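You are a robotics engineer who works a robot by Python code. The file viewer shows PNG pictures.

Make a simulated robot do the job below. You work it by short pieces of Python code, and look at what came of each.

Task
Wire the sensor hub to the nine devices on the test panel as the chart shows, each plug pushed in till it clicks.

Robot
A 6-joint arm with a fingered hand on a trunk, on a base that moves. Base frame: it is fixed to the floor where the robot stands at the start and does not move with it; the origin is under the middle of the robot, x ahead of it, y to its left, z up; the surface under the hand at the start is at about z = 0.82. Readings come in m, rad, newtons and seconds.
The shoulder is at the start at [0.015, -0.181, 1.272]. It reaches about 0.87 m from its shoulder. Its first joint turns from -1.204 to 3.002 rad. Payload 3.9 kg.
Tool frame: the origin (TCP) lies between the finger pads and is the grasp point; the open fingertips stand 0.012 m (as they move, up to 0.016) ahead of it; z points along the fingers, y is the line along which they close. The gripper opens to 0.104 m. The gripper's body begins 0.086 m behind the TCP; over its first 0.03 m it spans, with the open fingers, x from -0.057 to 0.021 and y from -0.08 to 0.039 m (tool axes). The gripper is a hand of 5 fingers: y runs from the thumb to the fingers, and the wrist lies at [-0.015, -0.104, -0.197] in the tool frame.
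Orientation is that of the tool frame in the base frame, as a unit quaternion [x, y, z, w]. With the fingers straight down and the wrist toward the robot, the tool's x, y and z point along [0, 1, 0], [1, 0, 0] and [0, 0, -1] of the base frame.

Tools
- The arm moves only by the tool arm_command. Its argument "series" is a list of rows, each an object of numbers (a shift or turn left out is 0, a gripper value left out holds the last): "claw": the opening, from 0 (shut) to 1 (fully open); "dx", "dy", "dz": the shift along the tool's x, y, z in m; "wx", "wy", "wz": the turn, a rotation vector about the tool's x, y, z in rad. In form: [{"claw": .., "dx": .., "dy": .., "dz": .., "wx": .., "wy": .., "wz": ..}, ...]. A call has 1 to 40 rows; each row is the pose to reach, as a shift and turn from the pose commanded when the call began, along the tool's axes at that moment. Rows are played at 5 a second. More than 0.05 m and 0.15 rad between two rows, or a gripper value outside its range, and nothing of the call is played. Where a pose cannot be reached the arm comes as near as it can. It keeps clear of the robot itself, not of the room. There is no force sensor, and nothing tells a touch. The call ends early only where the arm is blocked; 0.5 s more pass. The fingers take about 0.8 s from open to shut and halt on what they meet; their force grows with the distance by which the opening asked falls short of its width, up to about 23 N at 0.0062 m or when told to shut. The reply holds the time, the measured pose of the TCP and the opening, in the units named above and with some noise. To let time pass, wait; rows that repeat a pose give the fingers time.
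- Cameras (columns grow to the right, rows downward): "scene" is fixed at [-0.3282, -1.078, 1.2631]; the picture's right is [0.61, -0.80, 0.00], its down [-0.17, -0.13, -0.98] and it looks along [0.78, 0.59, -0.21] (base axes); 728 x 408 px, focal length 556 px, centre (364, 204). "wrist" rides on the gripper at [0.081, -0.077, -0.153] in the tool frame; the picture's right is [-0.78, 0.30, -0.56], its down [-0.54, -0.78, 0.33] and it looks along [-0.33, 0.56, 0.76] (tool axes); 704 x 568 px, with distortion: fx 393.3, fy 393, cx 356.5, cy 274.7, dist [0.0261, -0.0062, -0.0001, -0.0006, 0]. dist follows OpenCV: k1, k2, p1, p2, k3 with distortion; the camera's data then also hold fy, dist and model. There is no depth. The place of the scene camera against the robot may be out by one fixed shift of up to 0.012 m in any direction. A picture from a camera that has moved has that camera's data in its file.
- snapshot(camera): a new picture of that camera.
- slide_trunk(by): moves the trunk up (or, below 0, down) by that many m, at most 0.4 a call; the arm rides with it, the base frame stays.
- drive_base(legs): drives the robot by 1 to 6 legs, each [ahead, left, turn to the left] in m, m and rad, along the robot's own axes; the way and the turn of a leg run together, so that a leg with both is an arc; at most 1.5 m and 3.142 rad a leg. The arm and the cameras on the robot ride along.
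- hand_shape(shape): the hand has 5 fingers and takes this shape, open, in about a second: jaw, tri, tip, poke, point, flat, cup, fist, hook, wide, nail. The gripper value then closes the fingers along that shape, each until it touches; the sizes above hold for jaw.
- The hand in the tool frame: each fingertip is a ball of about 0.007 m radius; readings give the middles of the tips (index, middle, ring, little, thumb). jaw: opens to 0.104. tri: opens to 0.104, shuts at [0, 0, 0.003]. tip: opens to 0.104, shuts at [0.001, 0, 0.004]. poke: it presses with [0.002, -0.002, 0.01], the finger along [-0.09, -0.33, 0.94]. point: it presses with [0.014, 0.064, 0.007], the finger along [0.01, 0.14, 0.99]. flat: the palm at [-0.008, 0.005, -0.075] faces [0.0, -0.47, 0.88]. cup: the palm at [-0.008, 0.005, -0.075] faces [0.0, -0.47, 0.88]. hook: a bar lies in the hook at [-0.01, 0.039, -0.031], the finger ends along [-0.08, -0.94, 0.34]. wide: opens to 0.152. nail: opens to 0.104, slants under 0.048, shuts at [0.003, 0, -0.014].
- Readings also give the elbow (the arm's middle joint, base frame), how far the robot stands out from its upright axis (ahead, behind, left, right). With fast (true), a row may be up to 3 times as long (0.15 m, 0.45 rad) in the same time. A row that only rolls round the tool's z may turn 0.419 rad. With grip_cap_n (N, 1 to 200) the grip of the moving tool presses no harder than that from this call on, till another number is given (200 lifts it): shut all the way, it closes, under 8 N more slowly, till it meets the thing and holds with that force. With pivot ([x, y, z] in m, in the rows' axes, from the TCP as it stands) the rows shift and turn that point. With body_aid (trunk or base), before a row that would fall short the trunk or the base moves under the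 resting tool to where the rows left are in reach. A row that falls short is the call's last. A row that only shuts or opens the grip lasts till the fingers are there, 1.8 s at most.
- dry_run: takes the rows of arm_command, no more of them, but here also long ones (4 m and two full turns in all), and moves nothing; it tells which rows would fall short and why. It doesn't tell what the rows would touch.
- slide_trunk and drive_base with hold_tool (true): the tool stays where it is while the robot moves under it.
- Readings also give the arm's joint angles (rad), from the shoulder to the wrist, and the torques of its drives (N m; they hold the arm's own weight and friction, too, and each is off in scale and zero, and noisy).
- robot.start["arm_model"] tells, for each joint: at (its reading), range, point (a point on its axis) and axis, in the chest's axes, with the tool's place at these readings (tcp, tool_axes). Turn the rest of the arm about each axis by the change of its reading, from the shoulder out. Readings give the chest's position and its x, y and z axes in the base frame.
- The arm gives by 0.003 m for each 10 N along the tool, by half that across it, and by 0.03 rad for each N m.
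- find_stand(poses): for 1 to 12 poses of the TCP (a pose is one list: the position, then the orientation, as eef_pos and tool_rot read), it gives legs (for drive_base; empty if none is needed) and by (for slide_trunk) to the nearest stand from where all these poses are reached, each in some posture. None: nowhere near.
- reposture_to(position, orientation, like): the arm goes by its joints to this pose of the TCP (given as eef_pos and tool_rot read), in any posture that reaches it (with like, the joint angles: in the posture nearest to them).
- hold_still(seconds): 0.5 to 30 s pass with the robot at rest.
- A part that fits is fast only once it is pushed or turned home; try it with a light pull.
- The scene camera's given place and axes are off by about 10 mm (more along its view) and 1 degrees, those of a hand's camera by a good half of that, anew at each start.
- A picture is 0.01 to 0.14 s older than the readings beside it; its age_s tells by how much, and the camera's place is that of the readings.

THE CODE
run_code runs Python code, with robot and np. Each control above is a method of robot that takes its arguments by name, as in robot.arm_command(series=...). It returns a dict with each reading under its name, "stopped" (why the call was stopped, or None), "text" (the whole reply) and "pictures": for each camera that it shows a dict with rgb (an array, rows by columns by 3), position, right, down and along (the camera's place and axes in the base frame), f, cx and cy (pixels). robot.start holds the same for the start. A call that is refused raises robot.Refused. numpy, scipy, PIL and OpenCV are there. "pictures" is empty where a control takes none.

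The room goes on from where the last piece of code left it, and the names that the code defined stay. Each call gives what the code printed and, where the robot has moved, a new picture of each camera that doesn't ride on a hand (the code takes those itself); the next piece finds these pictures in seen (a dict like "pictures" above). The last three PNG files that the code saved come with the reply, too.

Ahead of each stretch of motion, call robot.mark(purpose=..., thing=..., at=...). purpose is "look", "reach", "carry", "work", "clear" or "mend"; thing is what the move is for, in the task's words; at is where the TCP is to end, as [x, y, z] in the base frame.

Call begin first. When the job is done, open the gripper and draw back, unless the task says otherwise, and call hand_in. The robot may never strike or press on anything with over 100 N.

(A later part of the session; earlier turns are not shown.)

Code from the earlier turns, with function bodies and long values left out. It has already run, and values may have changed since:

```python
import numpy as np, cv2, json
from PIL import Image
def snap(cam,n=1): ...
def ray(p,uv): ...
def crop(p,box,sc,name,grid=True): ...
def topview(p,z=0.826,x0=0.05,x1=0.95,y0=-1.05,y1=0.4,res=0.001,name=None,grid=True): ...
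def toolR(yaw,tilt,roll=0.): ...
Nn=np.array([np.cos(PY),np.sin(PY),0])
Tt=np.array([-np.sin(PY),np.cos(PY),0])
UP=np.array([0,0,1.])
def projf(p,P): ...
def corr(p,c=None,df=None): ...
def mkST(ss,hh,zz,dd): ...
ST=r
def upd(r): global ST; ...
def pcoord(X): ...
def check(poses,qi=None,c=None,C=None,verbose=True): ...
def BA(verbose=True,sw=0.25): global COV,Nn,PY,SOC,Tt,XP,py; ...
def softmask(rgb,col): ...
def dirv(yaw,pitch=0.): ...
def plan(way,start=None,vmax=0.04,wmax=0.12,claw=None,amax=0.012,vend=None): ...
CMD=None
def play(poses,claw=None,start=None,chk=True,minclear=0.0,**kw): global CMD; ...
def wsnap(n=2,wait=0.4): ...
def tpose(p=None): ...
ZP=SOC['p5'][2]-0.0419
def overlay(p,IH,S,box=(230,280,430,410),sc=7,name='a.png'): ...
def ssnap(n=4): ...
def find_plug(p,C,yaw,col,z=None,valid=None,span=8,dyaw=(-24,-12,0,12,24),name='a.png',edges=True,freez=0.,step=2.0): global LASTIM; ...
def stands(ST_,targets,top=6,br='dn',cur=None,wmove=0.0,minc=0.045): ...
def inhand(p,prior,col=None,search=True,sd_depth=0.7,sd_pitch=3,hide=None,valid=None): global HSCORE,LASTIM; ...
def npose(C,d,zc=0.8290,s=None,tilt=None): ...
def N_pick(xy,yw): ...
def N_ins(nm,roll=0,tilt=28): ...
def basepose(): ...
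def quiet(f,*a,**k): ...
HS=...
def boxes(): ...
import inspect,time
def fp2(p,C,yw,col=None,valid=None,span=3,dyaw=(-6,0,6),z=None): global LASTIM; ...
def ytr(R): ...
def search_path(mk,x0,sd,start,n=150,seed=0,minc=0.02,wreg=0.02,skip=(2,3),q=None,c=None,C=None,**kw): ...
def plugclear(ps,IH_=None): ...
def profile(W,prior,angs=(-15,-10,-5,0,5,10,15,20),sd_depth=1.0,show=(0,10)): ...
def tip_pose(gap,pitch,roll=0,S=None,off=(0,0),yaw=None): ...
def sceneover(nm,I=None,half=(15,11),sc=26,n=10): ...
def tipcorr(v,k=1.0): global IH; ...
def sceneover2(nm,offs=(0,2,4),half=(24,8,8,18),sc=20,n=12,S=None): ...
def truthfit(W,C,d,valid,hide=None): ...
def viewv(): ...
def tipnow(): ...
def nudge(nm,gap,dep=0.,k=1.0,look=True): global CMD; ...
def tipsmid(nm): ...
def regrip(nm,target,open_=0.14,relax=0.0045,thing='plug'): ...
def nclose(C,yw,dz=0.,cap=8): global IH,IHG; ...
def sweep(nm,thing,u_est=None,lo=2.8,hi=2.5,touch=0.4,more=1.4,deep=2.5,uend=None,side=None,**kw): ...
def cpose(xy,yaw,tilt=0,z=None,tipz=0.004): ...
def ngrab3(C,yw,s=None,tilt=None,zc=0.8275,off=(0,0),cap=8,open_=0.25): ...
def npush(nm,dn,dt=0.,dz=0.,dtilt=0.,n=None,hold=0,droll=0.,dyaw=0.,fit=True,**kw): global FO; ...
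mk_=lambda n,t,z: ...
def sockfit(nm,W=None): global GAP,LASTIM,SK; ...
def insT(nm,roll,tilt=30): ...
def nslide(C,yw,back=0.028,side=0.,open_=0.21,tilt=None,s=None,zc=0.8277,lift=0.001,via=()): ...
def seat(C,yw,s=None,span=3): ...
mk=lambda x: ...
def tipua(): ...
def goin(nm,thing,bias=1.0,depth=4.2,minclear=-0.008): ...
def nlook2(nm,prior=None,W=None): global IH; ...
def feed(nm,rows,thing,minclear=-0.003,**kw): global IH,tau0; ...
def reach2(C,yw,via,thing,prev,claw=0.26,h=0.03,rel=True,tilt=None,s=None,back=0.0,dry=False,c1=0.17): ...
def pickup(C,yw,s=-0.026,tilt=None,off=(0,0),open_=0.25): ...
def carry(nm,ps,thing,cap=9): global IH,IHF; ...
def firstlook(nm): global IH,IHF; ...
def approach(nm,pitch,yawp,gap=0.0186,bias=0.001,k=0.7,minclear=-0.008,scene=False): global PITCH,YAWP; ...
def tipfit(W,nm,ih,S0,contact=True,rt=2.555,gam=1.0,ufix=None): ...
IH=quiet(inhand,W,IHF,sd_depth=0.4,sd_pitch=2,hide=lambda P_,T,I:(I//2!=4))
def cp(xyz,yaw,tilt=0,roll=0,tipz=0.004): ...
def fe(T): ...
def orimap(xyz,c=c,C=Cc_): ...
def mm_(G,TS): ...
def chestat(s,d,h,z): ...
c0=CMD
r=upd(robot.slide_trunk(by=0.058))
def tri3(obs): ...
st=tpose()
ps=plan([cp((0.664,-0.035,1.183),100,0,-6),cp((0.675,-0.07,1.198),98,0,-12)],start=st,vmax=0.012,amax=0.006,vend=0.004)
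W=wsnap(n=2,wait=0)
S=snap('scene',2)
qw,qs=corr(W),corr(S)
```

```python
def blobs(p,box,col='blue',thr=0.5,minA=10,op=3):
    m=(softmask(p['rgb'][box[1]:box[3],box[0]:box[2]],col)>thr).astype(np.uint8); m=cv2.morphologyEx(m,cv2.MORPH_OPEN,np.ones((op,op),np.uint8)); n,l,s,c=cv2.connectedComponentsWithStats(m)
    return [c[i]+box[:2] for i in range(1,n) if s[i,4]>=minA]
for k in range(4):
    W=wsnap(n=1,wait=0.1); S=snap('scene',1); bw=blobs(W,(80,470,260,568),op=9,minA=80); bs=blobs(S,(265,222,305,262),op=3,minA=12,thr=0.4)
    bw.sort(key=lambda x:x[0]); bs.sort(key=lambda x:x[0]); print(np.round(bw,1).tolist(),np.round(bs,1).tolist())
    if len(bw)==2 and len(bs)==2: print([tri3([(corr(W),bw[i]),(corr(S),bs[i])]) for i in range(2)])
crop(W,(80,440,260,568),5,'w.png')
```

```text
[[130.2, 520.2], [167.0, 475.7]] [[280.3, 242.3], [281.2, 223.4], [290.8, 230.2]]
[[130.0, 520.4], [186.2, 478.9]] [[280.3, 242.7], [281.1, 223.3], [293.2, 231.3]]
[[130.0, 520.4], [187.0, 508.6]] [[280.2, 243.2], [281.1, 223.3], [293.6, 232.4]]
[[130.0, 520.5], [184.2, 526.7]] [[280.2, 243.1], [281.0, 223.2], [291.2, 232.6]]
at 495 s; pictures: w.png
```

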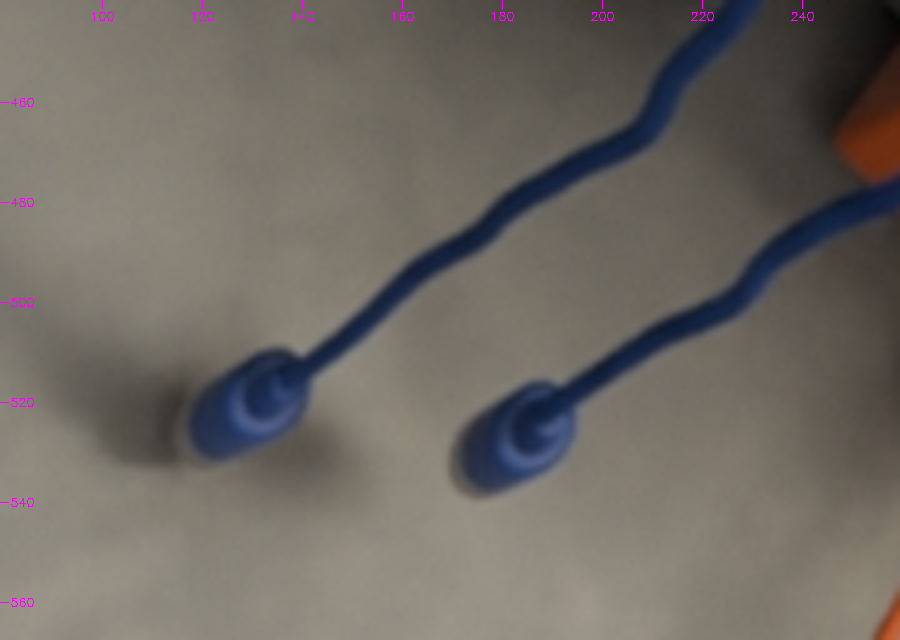

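```python
qw,qs=corr(W),corr(S); print(tri3([(qw,(130,520.4)),(qs,(279.7,249.5))]),tri3([(qw,(178,500)),(qs,(291,236))]))
st=CMD
way=[cp((0.70,-0.085,1.196),98,0,-14),cp((0.665,-0.115,1.172),98,0,-10),cp((0.60,-0.125,1.12),98,0,-4),cp((0.51,-0.135,1.02),98),cp((0.425,-0.145,0.92),98),cp((0.385,-0.15,0.862),98)]
ps=plan(way,start=st,vmax=0.02,amax=0.005,vend=0.006); print(len(ps)); o=check(ps)
```

```text
(array([ 0.6294, -0.0725,  0.858 ]), [1.5, 1.5]) (array([ 0.6531, -0.0934,  0.8915]), [0.6, 0.6])
28
{'err': 0.0001, 'margin': 0.45, 'sv': 0.043, 'jump': 0.09, 'clear': (0.044, 'chart', 10, 2), 'q': array([-0.56,  0.98,  0.  ,  1.9 ,  0.68, -0.59,  0.27])}
at 495 s; pictures: none, as the robot has not moved
```

```python
st=CMD; p1_=cp((0.712,-0.072,1.1985),98,0,-14)
psA=plan([p1_],start=st,vmax=0.008,amax=0.003)
way=[cp((0.672,-0.095,1.193),98,0,-12),cp((0.645,-0.118,1.168),98,0,-9),cp((0.575,-0.132,1.128),98,0,-4),cp((0.48,-0.15,1.04),98),cp((0.40,-0.168,0.945),98),cp((0.355,-0.18,0.872),98)]
psB=plan(way,start=p1_,vmax=0.02,amax=0.004,vend=0.006); print(len(psA),len(psB)); o=check(psA+psB)
k=[i for i,p in enumerate(psB) if p[0][0]<0.56][0]; print(k,psB[k][0])
if o['err']<0.001 and o['margin']>0.15 and o['clear'][0]>0.02:
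    robot.mark(purpose='carry',thing='blue lead',at=way[-1][0].tolist())
    play(psA+psB,start=st,claw=0,minclear=0.0); W=wsnap(wait=0.3); Image.fromarray(W['rgb']).save('w.png'); S=ssnap(6); topview(corr(S),z=0.826,x0=0.25,x1=0.85,y0=-0.55,y1=0.3,res=0.0007,name='t.png')
```

```text
7 29
{'err': 0.1006, 'margin': 0.2, 'sv': 0.0, 'jump': 1.11, 'clear': (0.034, 'chart', 10, 6), 'q': array([-0.84,  1.34,  0.  ,  1.57, -1.1 ,  0.12,  2.33])}
11 [ 0.5544 -0.1359  1.1131]
at 495 s; pictures: none, as the robot has not moved
```

```python
for yy,ro,tl in [(110,0,0),(120,0,0),(110,10,0),(110,-10,0),(105,0,12),(105,0,-12),(120,10,10),(115,20,0)]:
    f=lambda xyz,w,r0=0:cp(xyz,98+(yy-98)*w,tl*w,ro*w+r0)
    way=[f((0.672,-0.095,1.193),0,-12),f((0.645,-0.118,1.168),0.15,-9),f((0.575,-0.132,1.128),0.5,-4),f((0.48,-0.15,1.04),1),f((0.40,-0.168,0.945),1),f((0.36,-0.18,0.872),1)]
    psB=plan(way,start=p1_,vmax=0.02,amax=0.004,vend=0.006); print(yy,ro,tl,end=' '); o=check(psA+psB)
```

```text
110 0 0 {'err': 0.0757, 'margin': 0.3, 'sv': 0.0, 'jump': 2.18, 'clear': (0.034, 'chart', 10, 6), 'q': array([-0.7 ,  1.23,  0.  ,  1.49, -1.03,  0.36,  1.99])}
120 0 0 {'err': 0.058, 'margin': 0.0, 'sv': 0.0, 'jump': 1.28, 'clear': (0.034, 'chart', 10, 6), 'q': array([-0.77,  1.45,  0.  ,  1.83,  1.68, -0.24, -0.6 ])}
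110 10 0 {'err': 0.0105, 'margin': 0.38, 'sv': 0.0, 'jump': 0.19, 'clear': (0.034, 'chart', 10, 6), 'q': array([-0.6 ,  1.22,  0.  ,  1.88,  1.08, -0.63, -0.04])}
110 -10 0 {'err': 0.1136, 'margin': 0.29, 'sv': 0.0, 'jump': 2.13, 'clear': (0.034, 'chart', 10, 6), 'q': array([-0.79,  1.15,  0.  ,  1.56, -0.37,  0.26,  1.28])}
105 0 12 {'err': 0.0438, 'margin': 0.0, 'sv': 0.0, 'jump': 0.87, 'clear': (0.034, 'chart', 10, 6), 'q': array([-0.7 ,  1.4 ,  0.  ,  1.75,  1.89, -0.32, -0.51])}
105 0 -12 {'err': 0.0798, 'margin': 0.24, 'sv': 0.0, 'jump': 0.36, 'clear': (0.034, 'chart', 10, 6), 'q': array([-0.8 ,  1.15,  0.  ,  1.9 ,  0.23, -0.39,  0.59])}
120 10 10 {'err': 0.0001, 'margin': 0.38, 'sv': 0.038, 'jump': 0.09, 'clear': (0.034, 'chart', 10, 6), 'q': array([-0.38,  1.16,  0.  ,  1.7 ,  1.51, -0.89, -0.52])}
115 20 0 {'err': 0.0001, 'margin': 0.22, 'sv': 0.049, 'jump': 0.09, 'clear': (0.034, 'chart', 10, 6), 'q': array([-0.33,  1.01,  0.  ,  1.83,  1.02, -1.1 , -0.23])}
at 495 s; pictures: none, as the robot has not moved
```

```python
yy,ro,tl=114,15,6
f=lambda xyz,w,r0=0:cp(xyz,98+(yy-98)*w,tl*w,ro*w+r0)
way=[f((0.672,-0.095,1.193),0,-12),f((0.645,-0.118,1.168),0.1,-9),f((0.575,-0.132,1.128),0.4,-4),f((0.48,-0.15,1.04),0.9),f((0.40,-0.168,0.945),1),f((0.36,-0.18,0.872),1)]
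psB=plan(way,start=p1_,vmax=0.02,amax=0.004,vend=0.006); o=check(psA+psB)
assert o['err']<0.001 and o['margin']>0.15 and o['sv']>0.03
robot.mark(purpose='carry',thing='blue lead',at=way[-1][0].tolist())
play(psA+psB,start=st,claw=0,minclear=0.0); W=wsnap(wait=0.3); Image.fromarray(W['rgb']).save('w.png'); S=ssnap(6); topview(corr(S),z=0.826,x0=0.25,x1=0.85,y0=-0.55,y1=0.3,res=0.0007,name='t.png'); crop(S,(140,200,420,350),5,'s.png')
```

```text
{'err': 0.0001, 'margin': 0.35, 'sv': 0.038, 'jump': 0.09, 'clear': (0.034, 'chart', 10, 6), 'q': array([-0.39,  1.12,  0.  ,  1.78,  1.26, -0.93, -0.27])}
t 503.9 pos [ 0.3589 -0.1783  0.8771] err mm [-2.2  1.7  1.3] mrad [ 4. -1. -3.] gap 0.0001
at 504 s; pictures: scene, w.png, t.png, s.png
```

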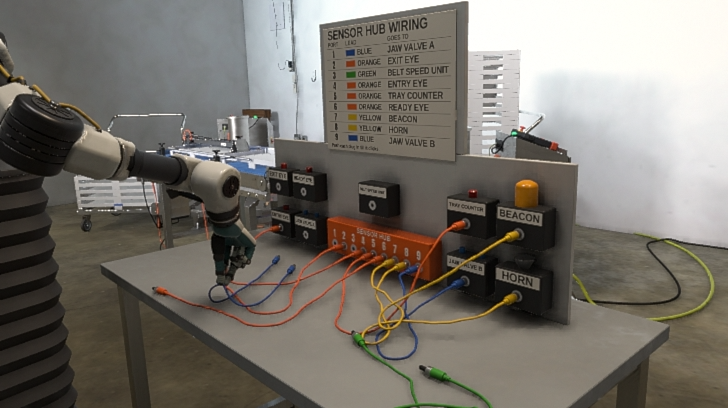

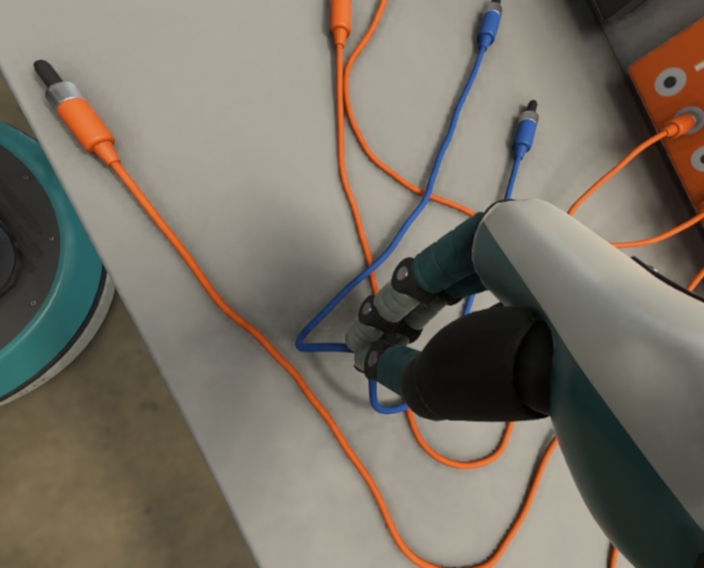

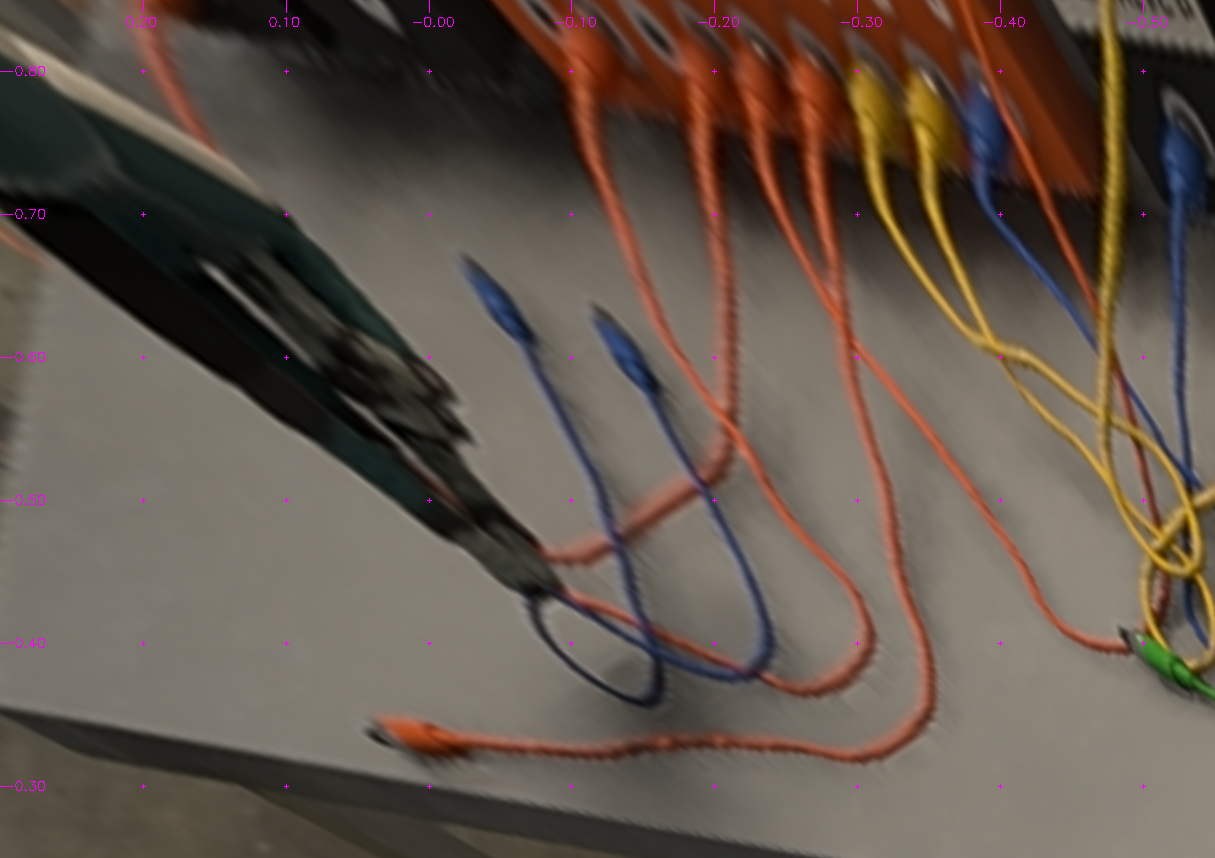

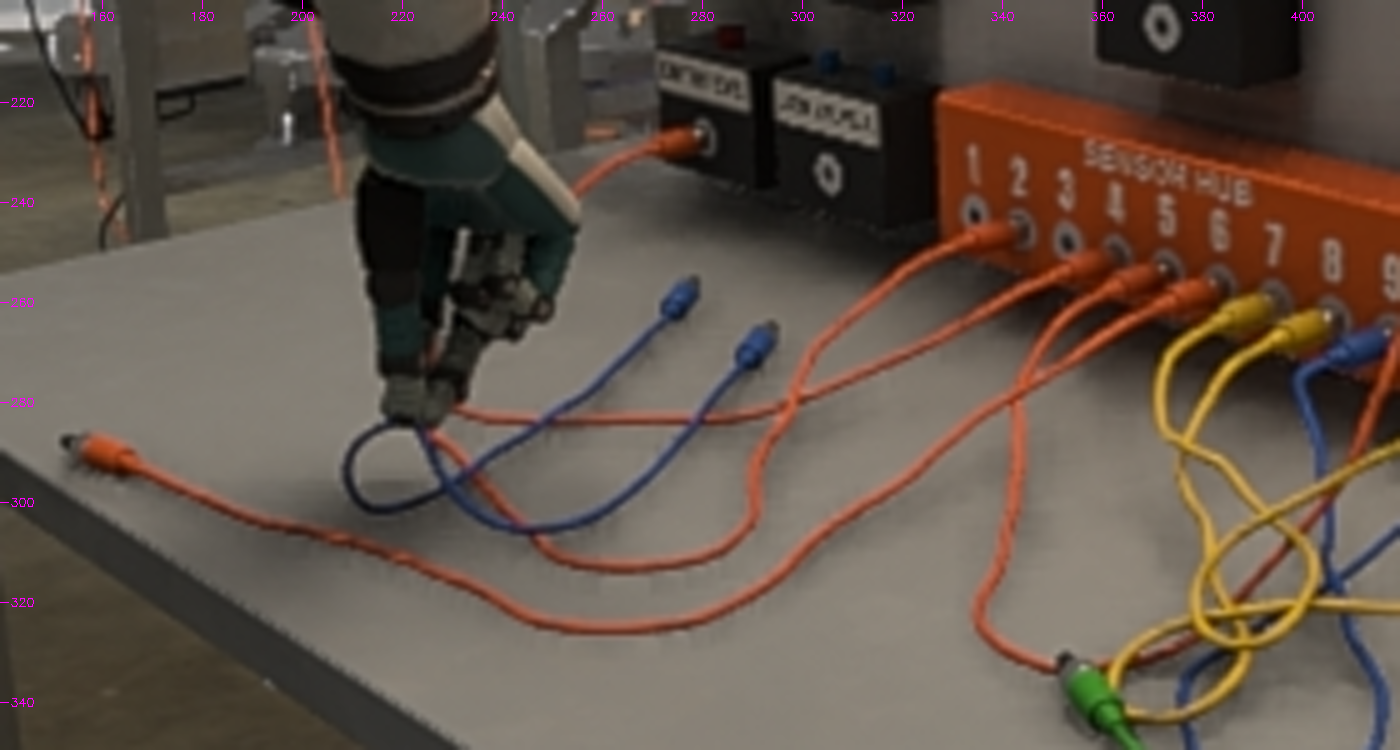

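```python
COL='blue'; ALLV=np.ones((568,704),bool)
Cb1,yb1=find_plug(W,np.array([0.618,-0.128,ZP]),30,'blue',name='a.png',span=12)
Cb2,yb2=find_plug(S,np.array([0.655,-0.035,ZP]),30,'blue',name=None,span=10,edges=False)
b=basepose(); s_now,d_now,h_now=b[:2]@Tt[:2],b[:2]@Nn[:2],np.degrees(b[2]); print(s_now,d_now,h_now)
Gz=mkST([s_now],[h_now],[-0.11,-0.08,-0.06,-0.04,-0.02,0.0],[d_now])
_=stands(Gz,N_pick(Cb1,yb1)+N_pick(Cb2,yb2)+N_ins('p1',-22)+N_ins('p1',-10)+N_ins('A')+N_ins('A',-8))
```

```text
plug at [ 0.6066 -0.1349  0.8287] yaw 30.2 shift [-11.3  -6.9] n 106 med 0.21
plug at [ 0.6461 -0.0456  0.8287] yaw 32.3 shift [ -8.4 -11.3] 
0.27895634427900445 -0.003101287876599008 0.17188733853924698
s 0.28 d -0.00 h 0 z -0.04 margins [0.83 0.81 0.57 0.59 0.53 0.29 0.56 0.44 0.36 0.38 0.33 0.36] clear [0.05 0.07 0.04 0.06 0.04 0.04 0.07 0.07 0.08 0.08 0.08 0.08]
s 0.28 d -0.00 h 0 z -0.06 margins [0.86 0.75 0.58 0.6  0.53 0.44 0.57 0.54 0.35 0.38 0.33 0.36] clear [0.04 0.06 0.02 0.05 0.04 0.04 0.06 0.07 0.07 0.07 0.06 0.07]
s 0.28 d -0.00 h 0 z -0.08 margins [0.8  0.69 0.6  0.62 0.54 0.54 0.57 0.57 0.35 0.38 0.33 0.35] clear [0.03 0.05 0.01 0.03 0.03 0.04 0.04 0.07 0.05 0.07 0.05 0.07]
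s 0.28 d -0.00 h 0 z -0.11 margins [0.71 0.62 0.61 0.56 0.54 0.54 0.55 0.57 0.35 0.38 0.32 0.35] clear [ 0.01  0.04 -0.01  0.01  0.01  0.04  0.02  0.05  0.03  0.07  0.03  0.06]
s 0.28 d -0.00 h 0 z -0.02 margins [ 0.8   0.86  0.56  0.58  0.53 -1.    0.56  0.29  0.36  0.36  0.34  0.2 ] clear [0.06 0.08 0.05 0.07 0.04 0.33 0.08 0.08 0.1  0.08 0.08 0.08]
s 0.28 d -0.00 h 0 z 0.00 margins [ 0.78  0.83  0.56  0.57  0.52 -1.    0.55 -1.    0.36  0.14  0.34 -1.  ] clear [0.07 0.09 0.06 0.08 0.04 0.35 0.08 0.35 0.1  0.09 0.08 0.35]
at 504 s; pictures: a.png
```

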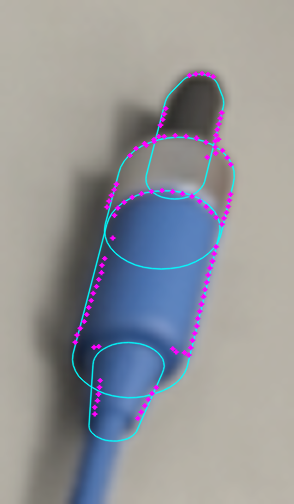

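```python
c0=CMD; d=dirv(np.radians(yb1)); gp,gR=npose(Cb1,d); DZ=0.123
upA=(c0[0]+np.array([0.02,0.005,0.035]),c0[1]); hi=(gp+UP*(0.04+DZ),gR)
o=check(plan([upA],start=c0)); qA=o['q']
mk=lambda x:[(np.array(x[:3]),toolR(x[3],x[4],x[5])),hi]
psH,x=search_path(mk,[0.52,-0.09,0.95,75,15,8],[0.03,0.04,0.02,12,8,8],upA,q=qA,n=120,vmax=0.04,wmax=0.145,vend=0.012)
```

```text
{'err': 0.0, 'margin': 0.69, 'sv': 0.048, 'jump': 0.03, 'clear': (0.063, 'table', 9, 0), 'q': array([-0.32,  1.15,  0.  ,  1.82,  1.27, -1.  , -0.21])}
cost 0.23 [ 0.519 -0.093  0.95  75.    15.594  8.   ] 14 rows
{'err': 0.0, 'margin': 0.69, 'sv': 0.051, 'jump': 0.13, 'clear': (0.092, 'table', 9, 0), 'q': array([ 0.2 ,  0.45,  0.  ,  1.66,  0.06, -1.15,  1.29])}
at 504 s; pictures: none, as the robot has not moved
```

```python
robot.mark(purpose='clear',thing='blue lead',at=upA[0].tolist())
ps=plan([upA],start=c0,amax=0.012); play([c0]+ps,start=c0,claw=0.45,grip_cap_n=12); W=wsnap(wait=0.2); Image.fromarray(W['rgb']).save('w.png')
```

```text
t 505.9 pos [ 0.3809 -0.174   0.9119] err mm [-0.2  1.   1.1] mrad [ 1. -2. -3.] gap 0.0456
at 506 s; pictures: scene, w.png
```

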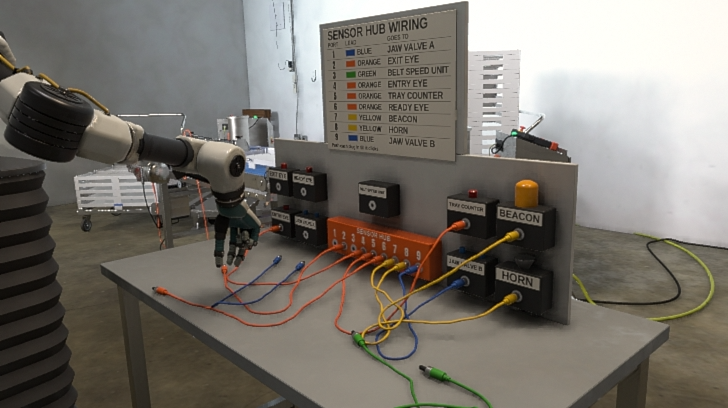

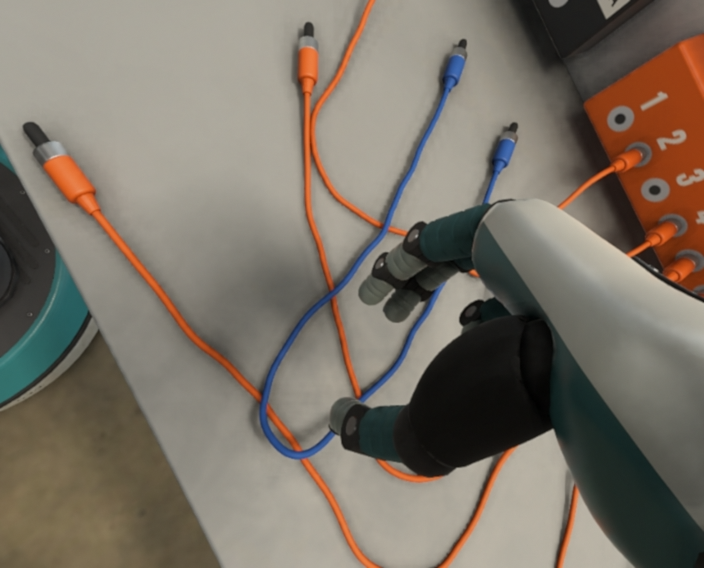

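```python
Cb1,yb1=find_plug(W,np.array([0.625,-0.145,ZP]),24,'blue',name='a.png',span=16)
Cb2,yb2=find_plug(W,Cb2,30,'blue',name=None,span=10)
C2,y2=find_plug(W,np.array([0.53,0.025,ZP]),45,'orange',name=None,span=14)
Cc2,yc2=find_plug(W,np.array([0.338,0.025,ZP]),80,'orange',name=None,span=14)
```

```text
plug at [ 0.642  -0.1366  0.8287] yaw 25.1 shift [17.1  8. ] n 105 med 0.22
plug at [ 0.6461 -0.0498  0.8287] yaw 30.7 shift [ 0.1 -4.4] n 98 med 0.27
plug at [0.5169 0.0119 0.8287] yaw 50.5 shift [-11.6 -14.4] n 105 med 0.16
plug at [0.3291 0.015  0.8287] yaw 88.4 shift [ -5.8 -10.3] n 108 med 0.12
at 506 s; pictures: a.png
```

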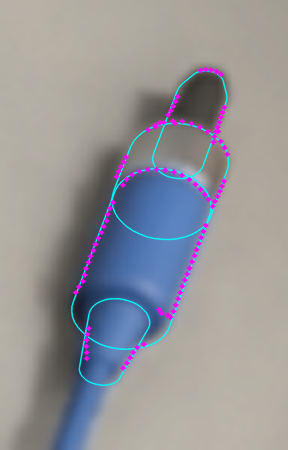

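```python
d=dirv(np.radians(yb1)); gp,gR=npose(Cb1,d,s=-0.0265); hi=(gp+UP*(0.038+DZ),gR)
Gz=mkST([s_now],[h_now],[-0.045],[d_now]); _=stands(Gz,N_pick(Cb1,yb1))
c0=CMD; psH=plan([(np.array([0.53,-0.10,0.95]),toolR(73,15,8)),hi],start=c0,vmax=0.04,wmax=0.145,vend=0.012); o=check(psH); assert o['err']<0.001 and o['sv']>0.03
robot.mark(purpose='reach',thing='blue plug for port 1',at=gp.tolist())
r=upd(robot.hand_shape(shape='nail'))
play(psH,start=c0,claw=[max(0.26,0.85-0.15*k) for k in range(len(psH))])
r=upd(robot.slide_trunk(by=-DZ)); print(r['eef_pos'],r['stopped'])
W=wsnap(n=3,wait=0.2); Image.fromarray(W['rgb']).save('w.png'); Cb1,yb1=fp2(W,Cb1,yb1); Image.fromarray(LASTIM).save('a.png')
```

```text
s 0.28 d -0.00 h 0 z -0.04 margins [0.75 0.79] clear [0.04 0.07]
{'err': 0.0, 'margin': 0.69, 'sv': 0.051, 'jump': 0.14, 'clear': (0.092, 'table', 9, 0), 'q': array([ 0.33,  0.35,  0.  ,  1.5 , -0.07, -1.15,  1.32])}
t 510.9 pos [ 0.6193 -0.1431  0.9791] err mm [-3.3  2.6  2.5] mrad [ 3. -0.  0.] gap 0.0268
[0.6202, -0.1433, 0.858] None
plug at [ 0.6412 -0.1359  0.8287] yaw 24.6 shift [-0.9  0.9] inliers 89
at 513 s; pictures: scene, w.png, a.png
```

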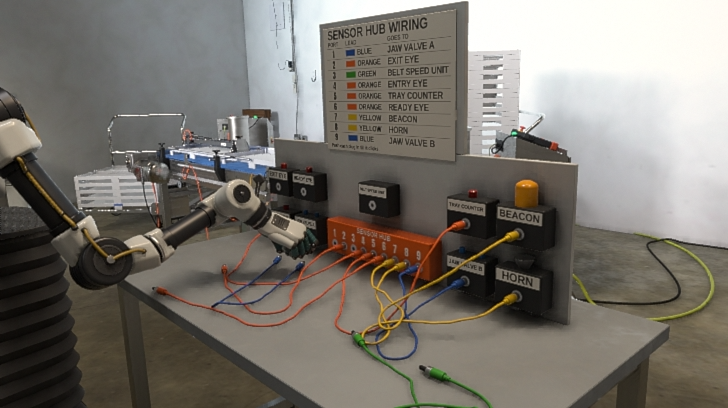

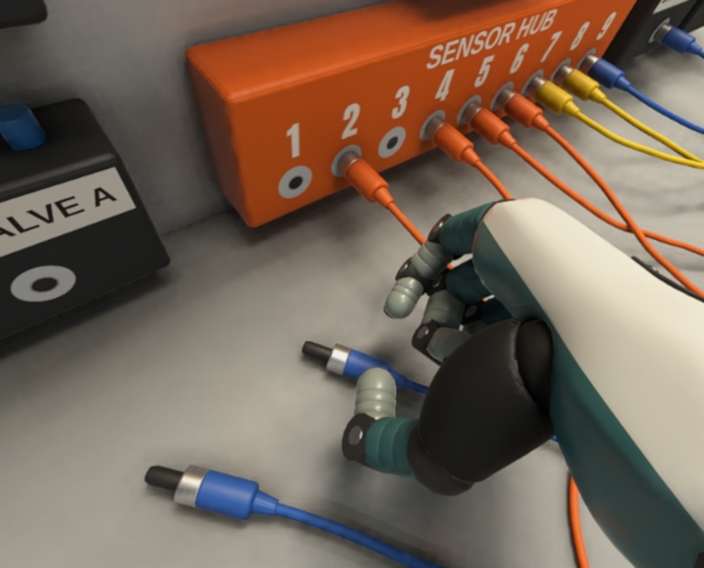

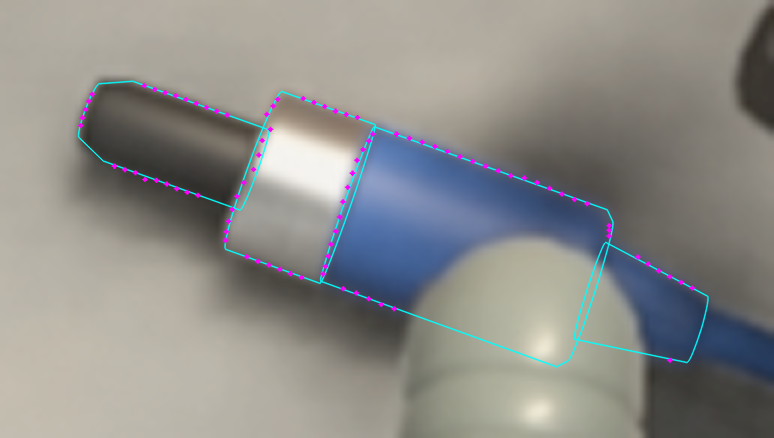

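```python
W=pickup(Cb1,yb1,s=-0.027)
nm='p1'; SK=SOC[nm].copy(); ROLL=-22; PITCH=0; YAWP=0; pre=tip_pose(0.030,PITCH,ROLL); print(pre[0],ytr(pre[1]))
for ro in (-16,-20,-24):
    print(ro,[check([tip_pose(g,0,ro)],verbose=False)['clear'] for g in (0.016,0.006,-0.003)])
```

```text
curled tips [[-9.0, -4.0, -47.0], [-25.0, -6.0, -55.0], [-36.0, -8.0, -62.0]] pos err [-1.5 -2.  -0.4]
plug at [ 0.6417 -0.14    0.8287] yaw 20.9 shift [-0.  -2.9] inliers 72
plug - pinch (tool) [ 1.1  1.2 -1. ] tips z [0.8272 0.8275]
CHECK
[ 0.6711 -0.1798  0.8587] [-12.46    26.0443 -21.9874]
-16 [(0.003, 'plug p2', 9, 0), (-0.005, 'READY', 0, 0), (-0.014, 'READY', 0, 0)]
-20 [(0.005, 'plug p2', 9, 0), (-0.005, 'READY', 0, 0), (-0.014, 'READY', 0, 0)]
-24 [(0.005, 'READY', 0, 0), (-0.005, 'READY', 0, 0), (-0.014, 'READY', 0, 0)]
at 514 s; pictures: scene, w.png
```

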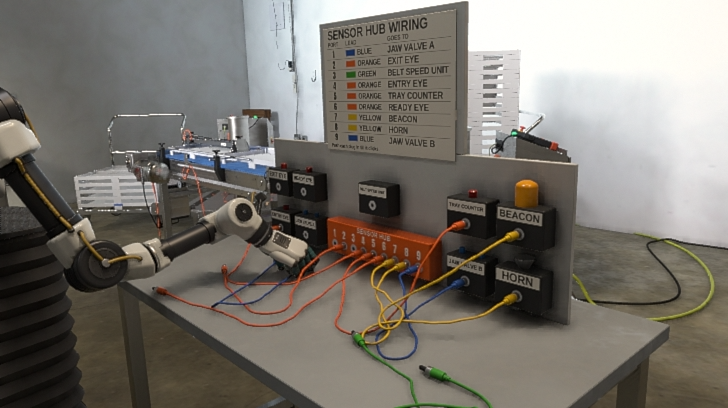

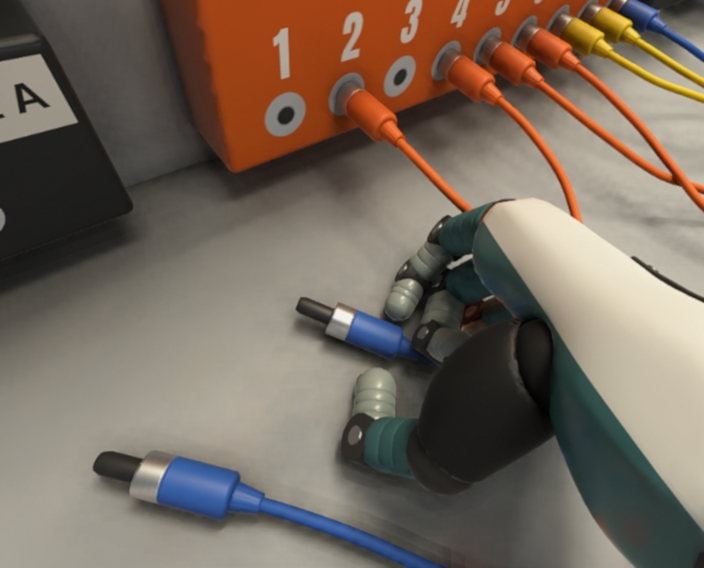

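```python
S=ssnap(8); qs=corr(S); P,R=tpose(); im=crop(S,(215,185,325,285),9,None); cam=P+R@HS[0,:3]; uv=(projf(qs,cam)-(215,185)+.5)*9
cv2.circle(im,tuple(int(v) for v in uv),int(9*0.02*556/np.linalg.norm(cam-qs['position'])),(0,255,255),1); Image.fromarray((255*(im/255.)**0.7).astype(np.uint8)).save('s.png')
```

```text
at 514 s; pictures: s.png
```

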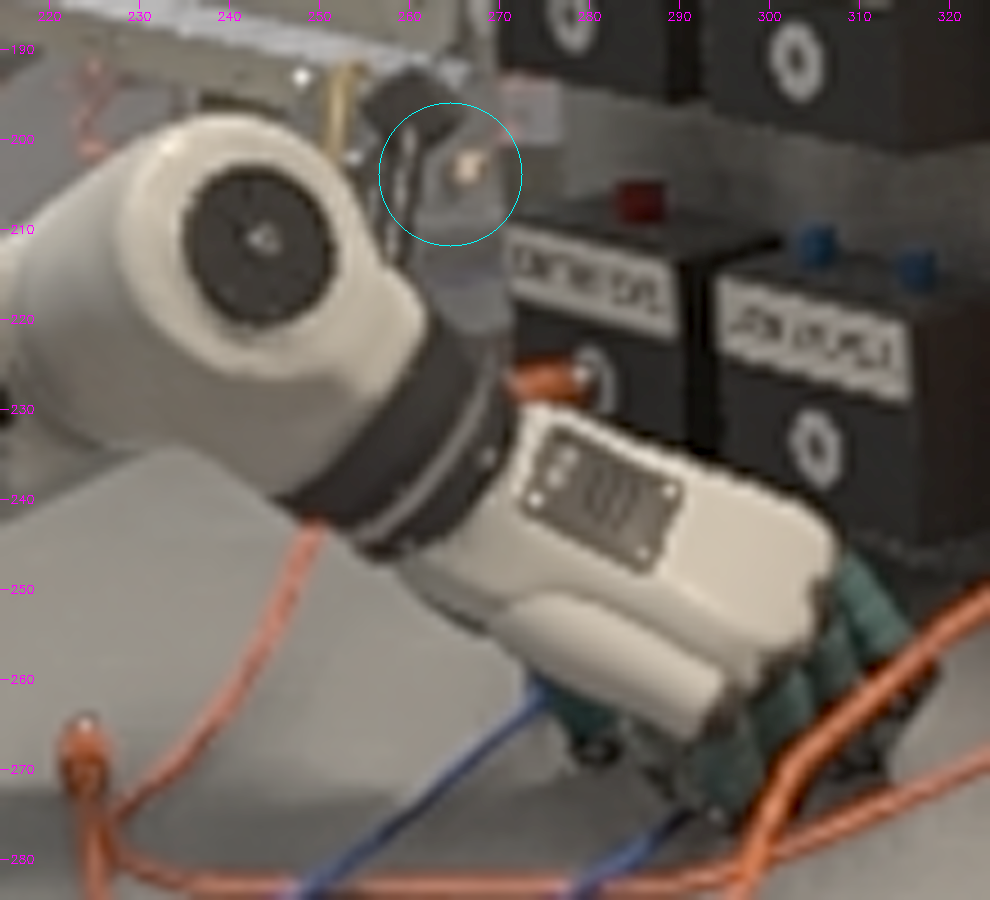

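```python
print([b_ for b_ in boxes() if b_[0] in ('READY','A','hub','BELT','EXIT')], pcoord(np.array([SOC['p1'],SOC['READY']])))
Cc,yc,zt=seat(np.array([0.6417,-0.141,ZP]),20.5,s=-0.027); Image.fromarray(LASTIM).save('w.png')
```

```text
[('hub', (0, 0.05), (-0.18, 0.18), (-0.025, 0.055)), ('A', (0, 0.05), (np.float64(0.22003215673257398), np.float64(0.32003215673257396)), (np.float64(-0.0250737123476946), np.float64(0.06992628765230541))), ('EXIT', (0, 0.05), (np.float64(0.3400524819562249), np.float64(0.4400524819562249)), (np.float64(0.09496338045094746), np.float64(0.18996338045094746))), ('READY', (0, 0.05), (np.float64(0.22003215673257398), np.float64(0.32003215673257396)), (np.float64(0.09496338045094746), np.float64(0.18996338045094746))), ('BELT', (0, 0.05), (np.float64(-0.05000000000000003), np.float64(0.049999999999999975)), (np.float64(0.09496338045094746), np.float64(0.18996338045094746)))] [[-0.      0.144   0.    ]
 [ 0.0001  0.27    0.12  ]]
plug at [ 0.6417 -0.14    0.8287] yaw 21.2 shift [0.1 0.7] inliers 80
plug - pinch (tool) [ 1.1  1.3 -1. ] tips z [0.8272 0.8275] hand yaw 24.7
at 514 s; pictures: w.png
```

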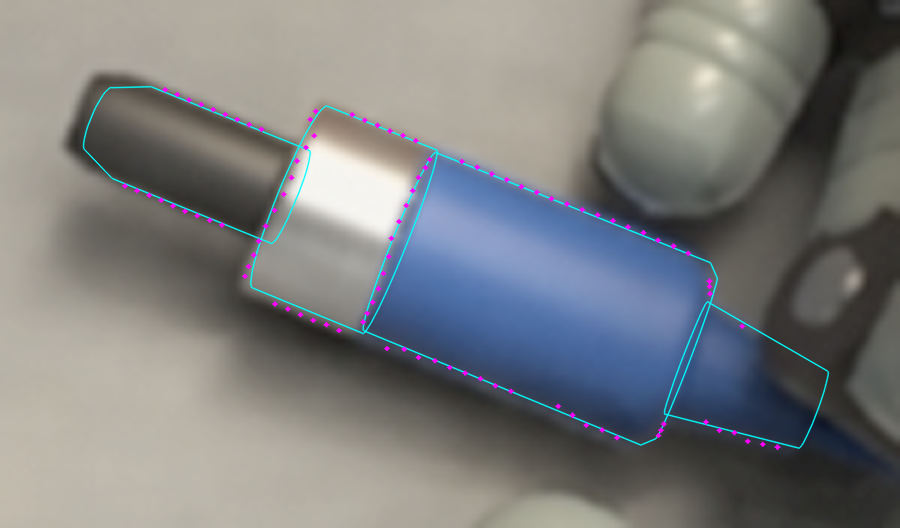

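```python
W=wsnap(n=4,wait=0); P,R=tpose()
ih=quiet(inhand,W,(R.T@(Cc+UP*0.003-P),R.T@dirv(np.radians(21),np.radians(5))),sd_depth=5,sd_pitch=10); X=P+R@ih[0]; dd=R@ih[1]; print(X.round(4),np.degrees([np.arctan2(dd[1],dd[0]),np.arcsin(dd[2])]).round(1),HSCORE,'rear',(X-dd*0.032).round(4),'boot end',(X-dd*0.042).round(4))
overlay(W,ih,SOC['p7'],box=(280,270,450,390),sc=5,name='a.png'); print((P+np.array(ST['fingertips'])@R.T).round(4))
```

```text
[ 0.6409 -0.1378  0.8332] [23.7  5.7] 68.7737832965274 rear [ 0.6117 -0.1506  0.83  ] boot end [ 0.6026 -0.1546  0.829 ]
[[ 0.6234 -0.1673  0.8272]
 [ 0.5906 -0.1562  0.8503]
 [ 0.5737 -0.161   0.8499]
 [ 0.5613 -0.1651  0.8506]
 [ 0.6061 -0.1302  0.8275]]
at 514 s; pictures: a.png
```

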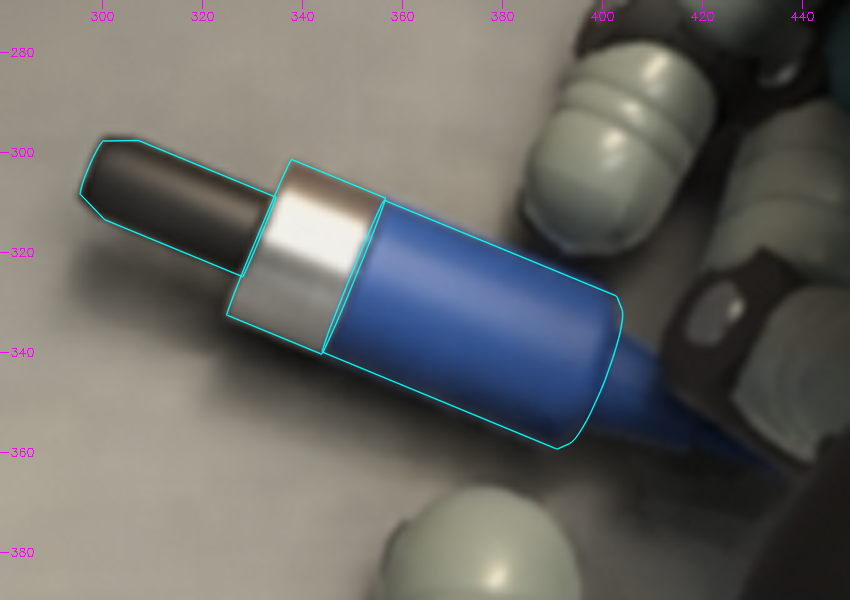

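```python
c0=CMD; d=dirv(np.radians(24)); e=(c0[0]+UP*0.0013+d*0.0015,c0[1]); quiet(play,[e],start=c0,claw=0.2,minclear=-0.016)
W=nclose(np.r_[X[:2],ZP],23.5); overlay(W,IH,SOC['p7'],box=(265,280,435,390),sc=5,name='a.png')
_=profile(W,IH,angs=(-6,-3,0,3,6),show=(),sd_depth=1.5)
```

```text
tcp off [ 0.3 -1.2 -3.2]
t 516.3 plug z 0.8291 tips above plug -3.2 -1.8 tips s -27.6 y plug -1.8 tips 11.4 -14.0 level at tilt 26.8 yaw 2.7 reading 9.9
score 62
-6 [ 0.6 -0.   1.1  0. ] level tilt 21.4 yaw 5.3 score 58.0 {0: 0.1, 1: -0.85, 2: -0.16, 3: 0.04, 4: 0.12, 5: -0.28, 6: 0.2, 7: -0.08, 8: -1.45, 10: -0.06, 12: 0.43}
-3 [ 0.3 -0.   1.8  0. ] level tilt 24.1 yaw 4.0 score 61.7 {0: 0.13, 1: -1.05, 2: -0.06, 3: -0.26, 4: 0.18, 5: -0.23, 6: 0.09, 7: 0.07, 8: -0.32, 10: -0.11, 12: 0.24}
0 [-0.   0.   0.  -0.1] level tilt 26.8 yaw 2.6 score 61.7 {0: 0.14, 1: -1.01, 2: -0.08, 3: -0.13, 4: 0.18, 5: -0.17, 6: -0.11, 7: 0.33, 8: 0.0, 10: -0.25, 12: 0.01}
3 [-0.2  0.1 -2.2 -0.1] level tilt 29.5 yaw 1.3 score 60.3 {0: 0.12, 1: -0.95, 2: -0.14, 3: 0.04, 4: 0.07, 5: 0.08, 6: -0.39, 7: 0.35, 8: 0.31, 10: -0.25, 12: -0.07}
6 [-0.4  0.  -3.3 -0.1] level tilt 32.2 yaw 0.0 score 52.8 {0: 0.16, 1: -1.01, 2: -0.18, 3: 0.01, 4: 0.01, 5: 0.15, 6: -0.6, 7: 0.43, 8: 1.26, 10: -0.09, 12: -0.06}
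at 517 s; pictures: scene, a.png
```

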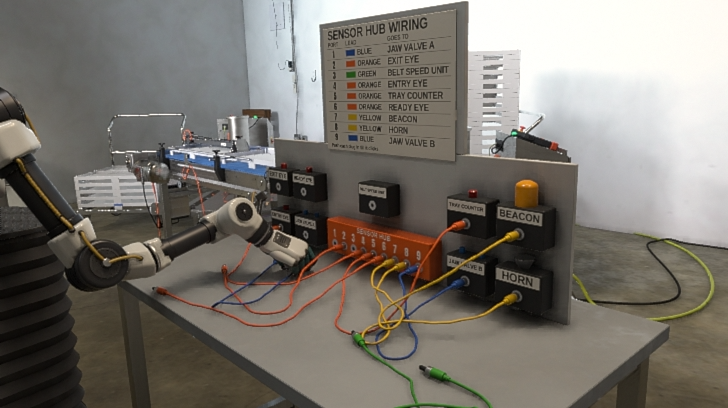

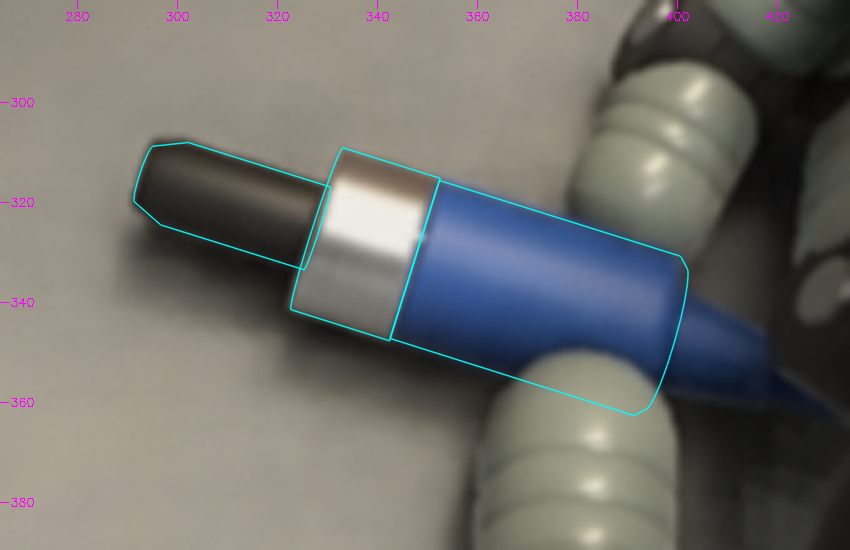

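```python
HS[0]=[0.086,-0.085,-0.164,0.018]
nm='p1'; SK=SOC[nm].copy(); ROLL=-22; PITCH=2; YAWP=2; pre=tip_pose(0.032,PITCH,ROLL); print(pre[0],ytr(pre[1]))
print([check([tip_pose(g,PITCH,ROLL)],verbose=False)['clear'] for g in (0.032,0.016,0.006,0.0)])
c0=CMD; ps=plan([(c0[0]+UP*0.025+np.array([0.003,0.002,0]),toolR(20,29,-5)),(pre[0]-Nn*0.014+Tt*0.008+UP*0.002,toolR(-5,29,-20)),pre],start=c0,vmax=0.03,wmax=0.1,amax=0.008,vend=0.006); print(len(ps)); check(ps); print(plugclear(ps))
```

```text
[ 0.6646 -0.1827  0.8546] [-11.1968  29.1582 -22.0324]
[(0.013, 'boot p2', 9, 0), (0.002, 'boot p2', 9, 0), (-0.001, 'plug p2', 9, 0), (-0.002, 'plug p2', 9, 0)]
11
{'err': 0.0, 'margin': 0.53, 'sv': 0.083, 'jump': 0.14, 'clear': (-0.001, 'table', 4, 0), 'q': array([ 0.67,  0.13,  0.  ,  0.82, -1.04, -1.22,  2.06])}
(0.015, 'hub', 0, 10)
at 517 s; pictures: none, as the robot has not moved
```

```python
ROLL=-25; pre=tip_pose(0.032,PITCH,ROLL)
print([(lambda o:(o['clear'],o['margin'],o['sv']))(check([tip_pose(g,PITCH,ROLL)],verbose=False)) for g in (0.016,0.006,-0.008)])
ps=plan([(c0[0]+UP*0.025+np.array([0.003,0.002,0]),toolR(20,29,-5)),(pre[0]-Nn*0.014+Tt*0.008+UP*0.002,toolR(-5,29,-22)),pre],start=c0,vmax=0.03,wmax=0.1,amax=0.008,vend=0.006); check(ps)
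W=carry('p1',ps,'blue plug to port 1')
```

```text
[((0.003, 'boot p2', 9, 0), 0.53, 0.067), ((0.0, 'plug p2', 9, 0), 0.53, 0.058), ((-0.0, 'plug p2', 9, 0), 0.35, 0.04)]
{'err': 0.0, 'margin': 0.53, 'sv': 0.079, 'jump': 0.13, 'clear': (-0.002, 'table', 4, 0), 'q': array([ 0.67,  0.13,  0.  ,  0.79, -1.11, -1.21,  2.09])}
t 519.4 pos [ 0.6628 -0.1849  0.8543] err mm [-1.7 -1.4 -0.8] mrad [-6.  4. -5.] gap 0.0091
t 519.4 plug z 0.8659 tips above plug -1.9 -1.4 tips s -27.7 y plug -1.8 tips 11.4 -12.5 level at tilt 24.9 yaw 3.5 reading 9.1
rings ['p1'] score 73 socket - model [-1.1  0.1 -0.6]
collar (n,t,z) mm [-31.2   -2.89  -3.07] tip [-15.25  -1.81  -2.39] yaw,pitch deg [3.85 2.43]
-6 [ 0.6 -0.   0.9  0. ] level tilt 19.4 yaw 6.1 score 64.2 {0: 0.0, 1: -0.06, 2: -0.11, 3: 0.14, 4: 0.14, 5: -0.09, 6: 0.24, 7: -0.58, 8: -1.36, 10: -0.07, 12: 0.55}
-3 [ 0.3  0.   0.8 -0. ] level tilt 22.1 yaw 4.8 score 69.3 {0: 0.08, 1: -0.17, 2: 0.02, 3: 0.08, 4: 0.24, 5: -0.09, 6: 0.12, 7: -0.25, 8: -0.64, 10: -0.01, 12: 0.45}
0 [-0.  0.  0. -0.] level tilt 24.9 yaw 3.5 score 73.2 {0: 0.12, 1: -0.21, 2: 0.03, 3: 0.03, 4: 0.21, 5: -0.08, 6: -0.18, 7: 0.01, 8: -0.09, 10: -0.04, 12: 0.11}
3 [-0.2 -0.1 -1.7  0.2] level tilt 27.7 yaw 2.3 score 66.5 {0: 0.2, 1: -0.18, 2: -0.03, 3: 0.08, 4: -0.02, 5: -0.03, 6: -0.69, 7: 0.16, 8: 0.31, 10: -0.35, 12: 0.06}
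6 [-0.4 -0.1 -2.6  0.3] level tilt 30.4 yaw 1.2 score 58.6 {0: 0.32, 1: -0.19, 2: -0.05, 3: 0.04, 4: -0.06, 5: -0.13, 6: -1.05, 7: 0.2, 8: 1.31, 10: -0.76, 12: 0.06}
at 519 s; pictures: scene, a.png, w.png
```

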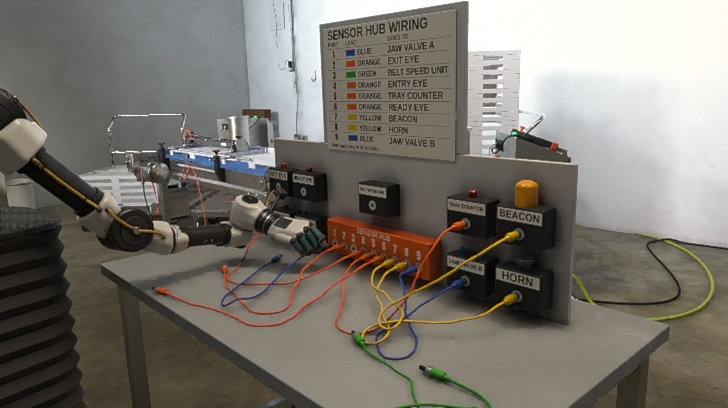

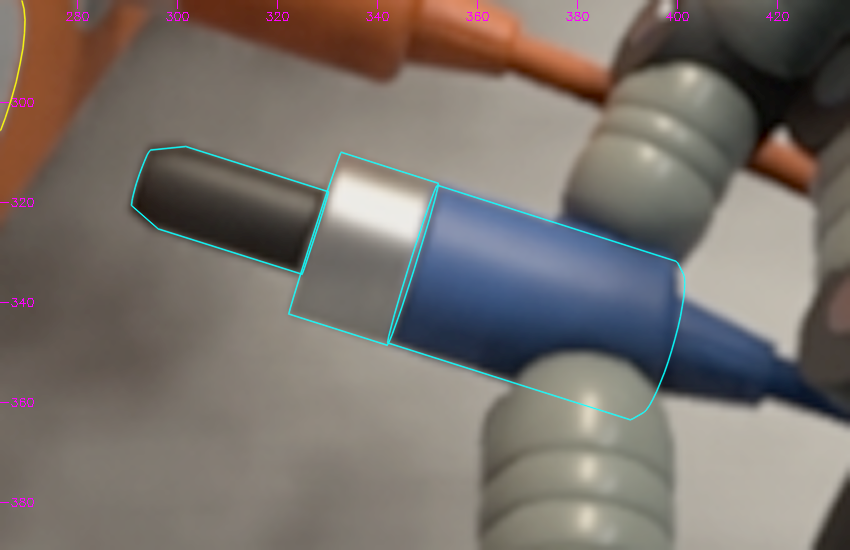

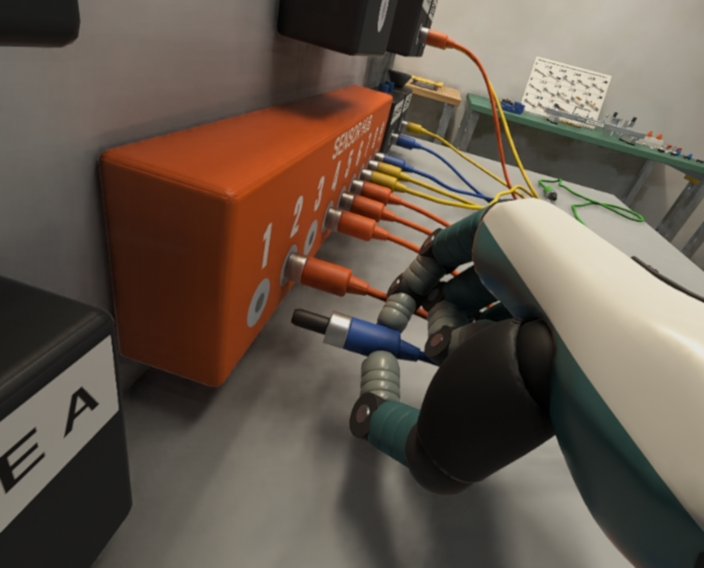

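```python
YAWP=1.5
for g in (0.0186,0.010,0.0):
    T=tip_pose(g,3.0,ROLL); print(g,ytr(T[1]).round(1),'camera n %.4f'%((T[0]+T[1]@HS[0,:3]-SK)@Nn))
approach('p1',3.0,1.5,bias=0.0007)
```

```text
0.0186 [-12.6  28.8 -25. ] camera n -0.0395
0.01 [-12.6  28.8 -25. ] camera n -0.0309
0.0 [-12.6  28.8 -25. ] camera n -0.0209
pose err [ 1.5 -0.5 -1. ] hand [-12.2  28.7 -24.8]
t 520.3 plug z 0.8680 tips above plug -1.9 -1.4 tips s -27.8 y plug -1.8 tips 11.4 -12.5 level at tilt 24.8 yaw 3.5 reading 9.1
rings ['p1'] score 69 socket - model [-0.1  0.3 -0.4]
collar (n,t,z) mm [-18.    -0.82  -1.26] tip [-2.03  0.02 -0.7 ] yaw,pitch deg [3.02 2.01]
tip n -2.0 u -0.4 a 0.6; grip u -3.0 a 0.3 u [0.77 0.64]
at 520 s; pictures: scene, a.png
```

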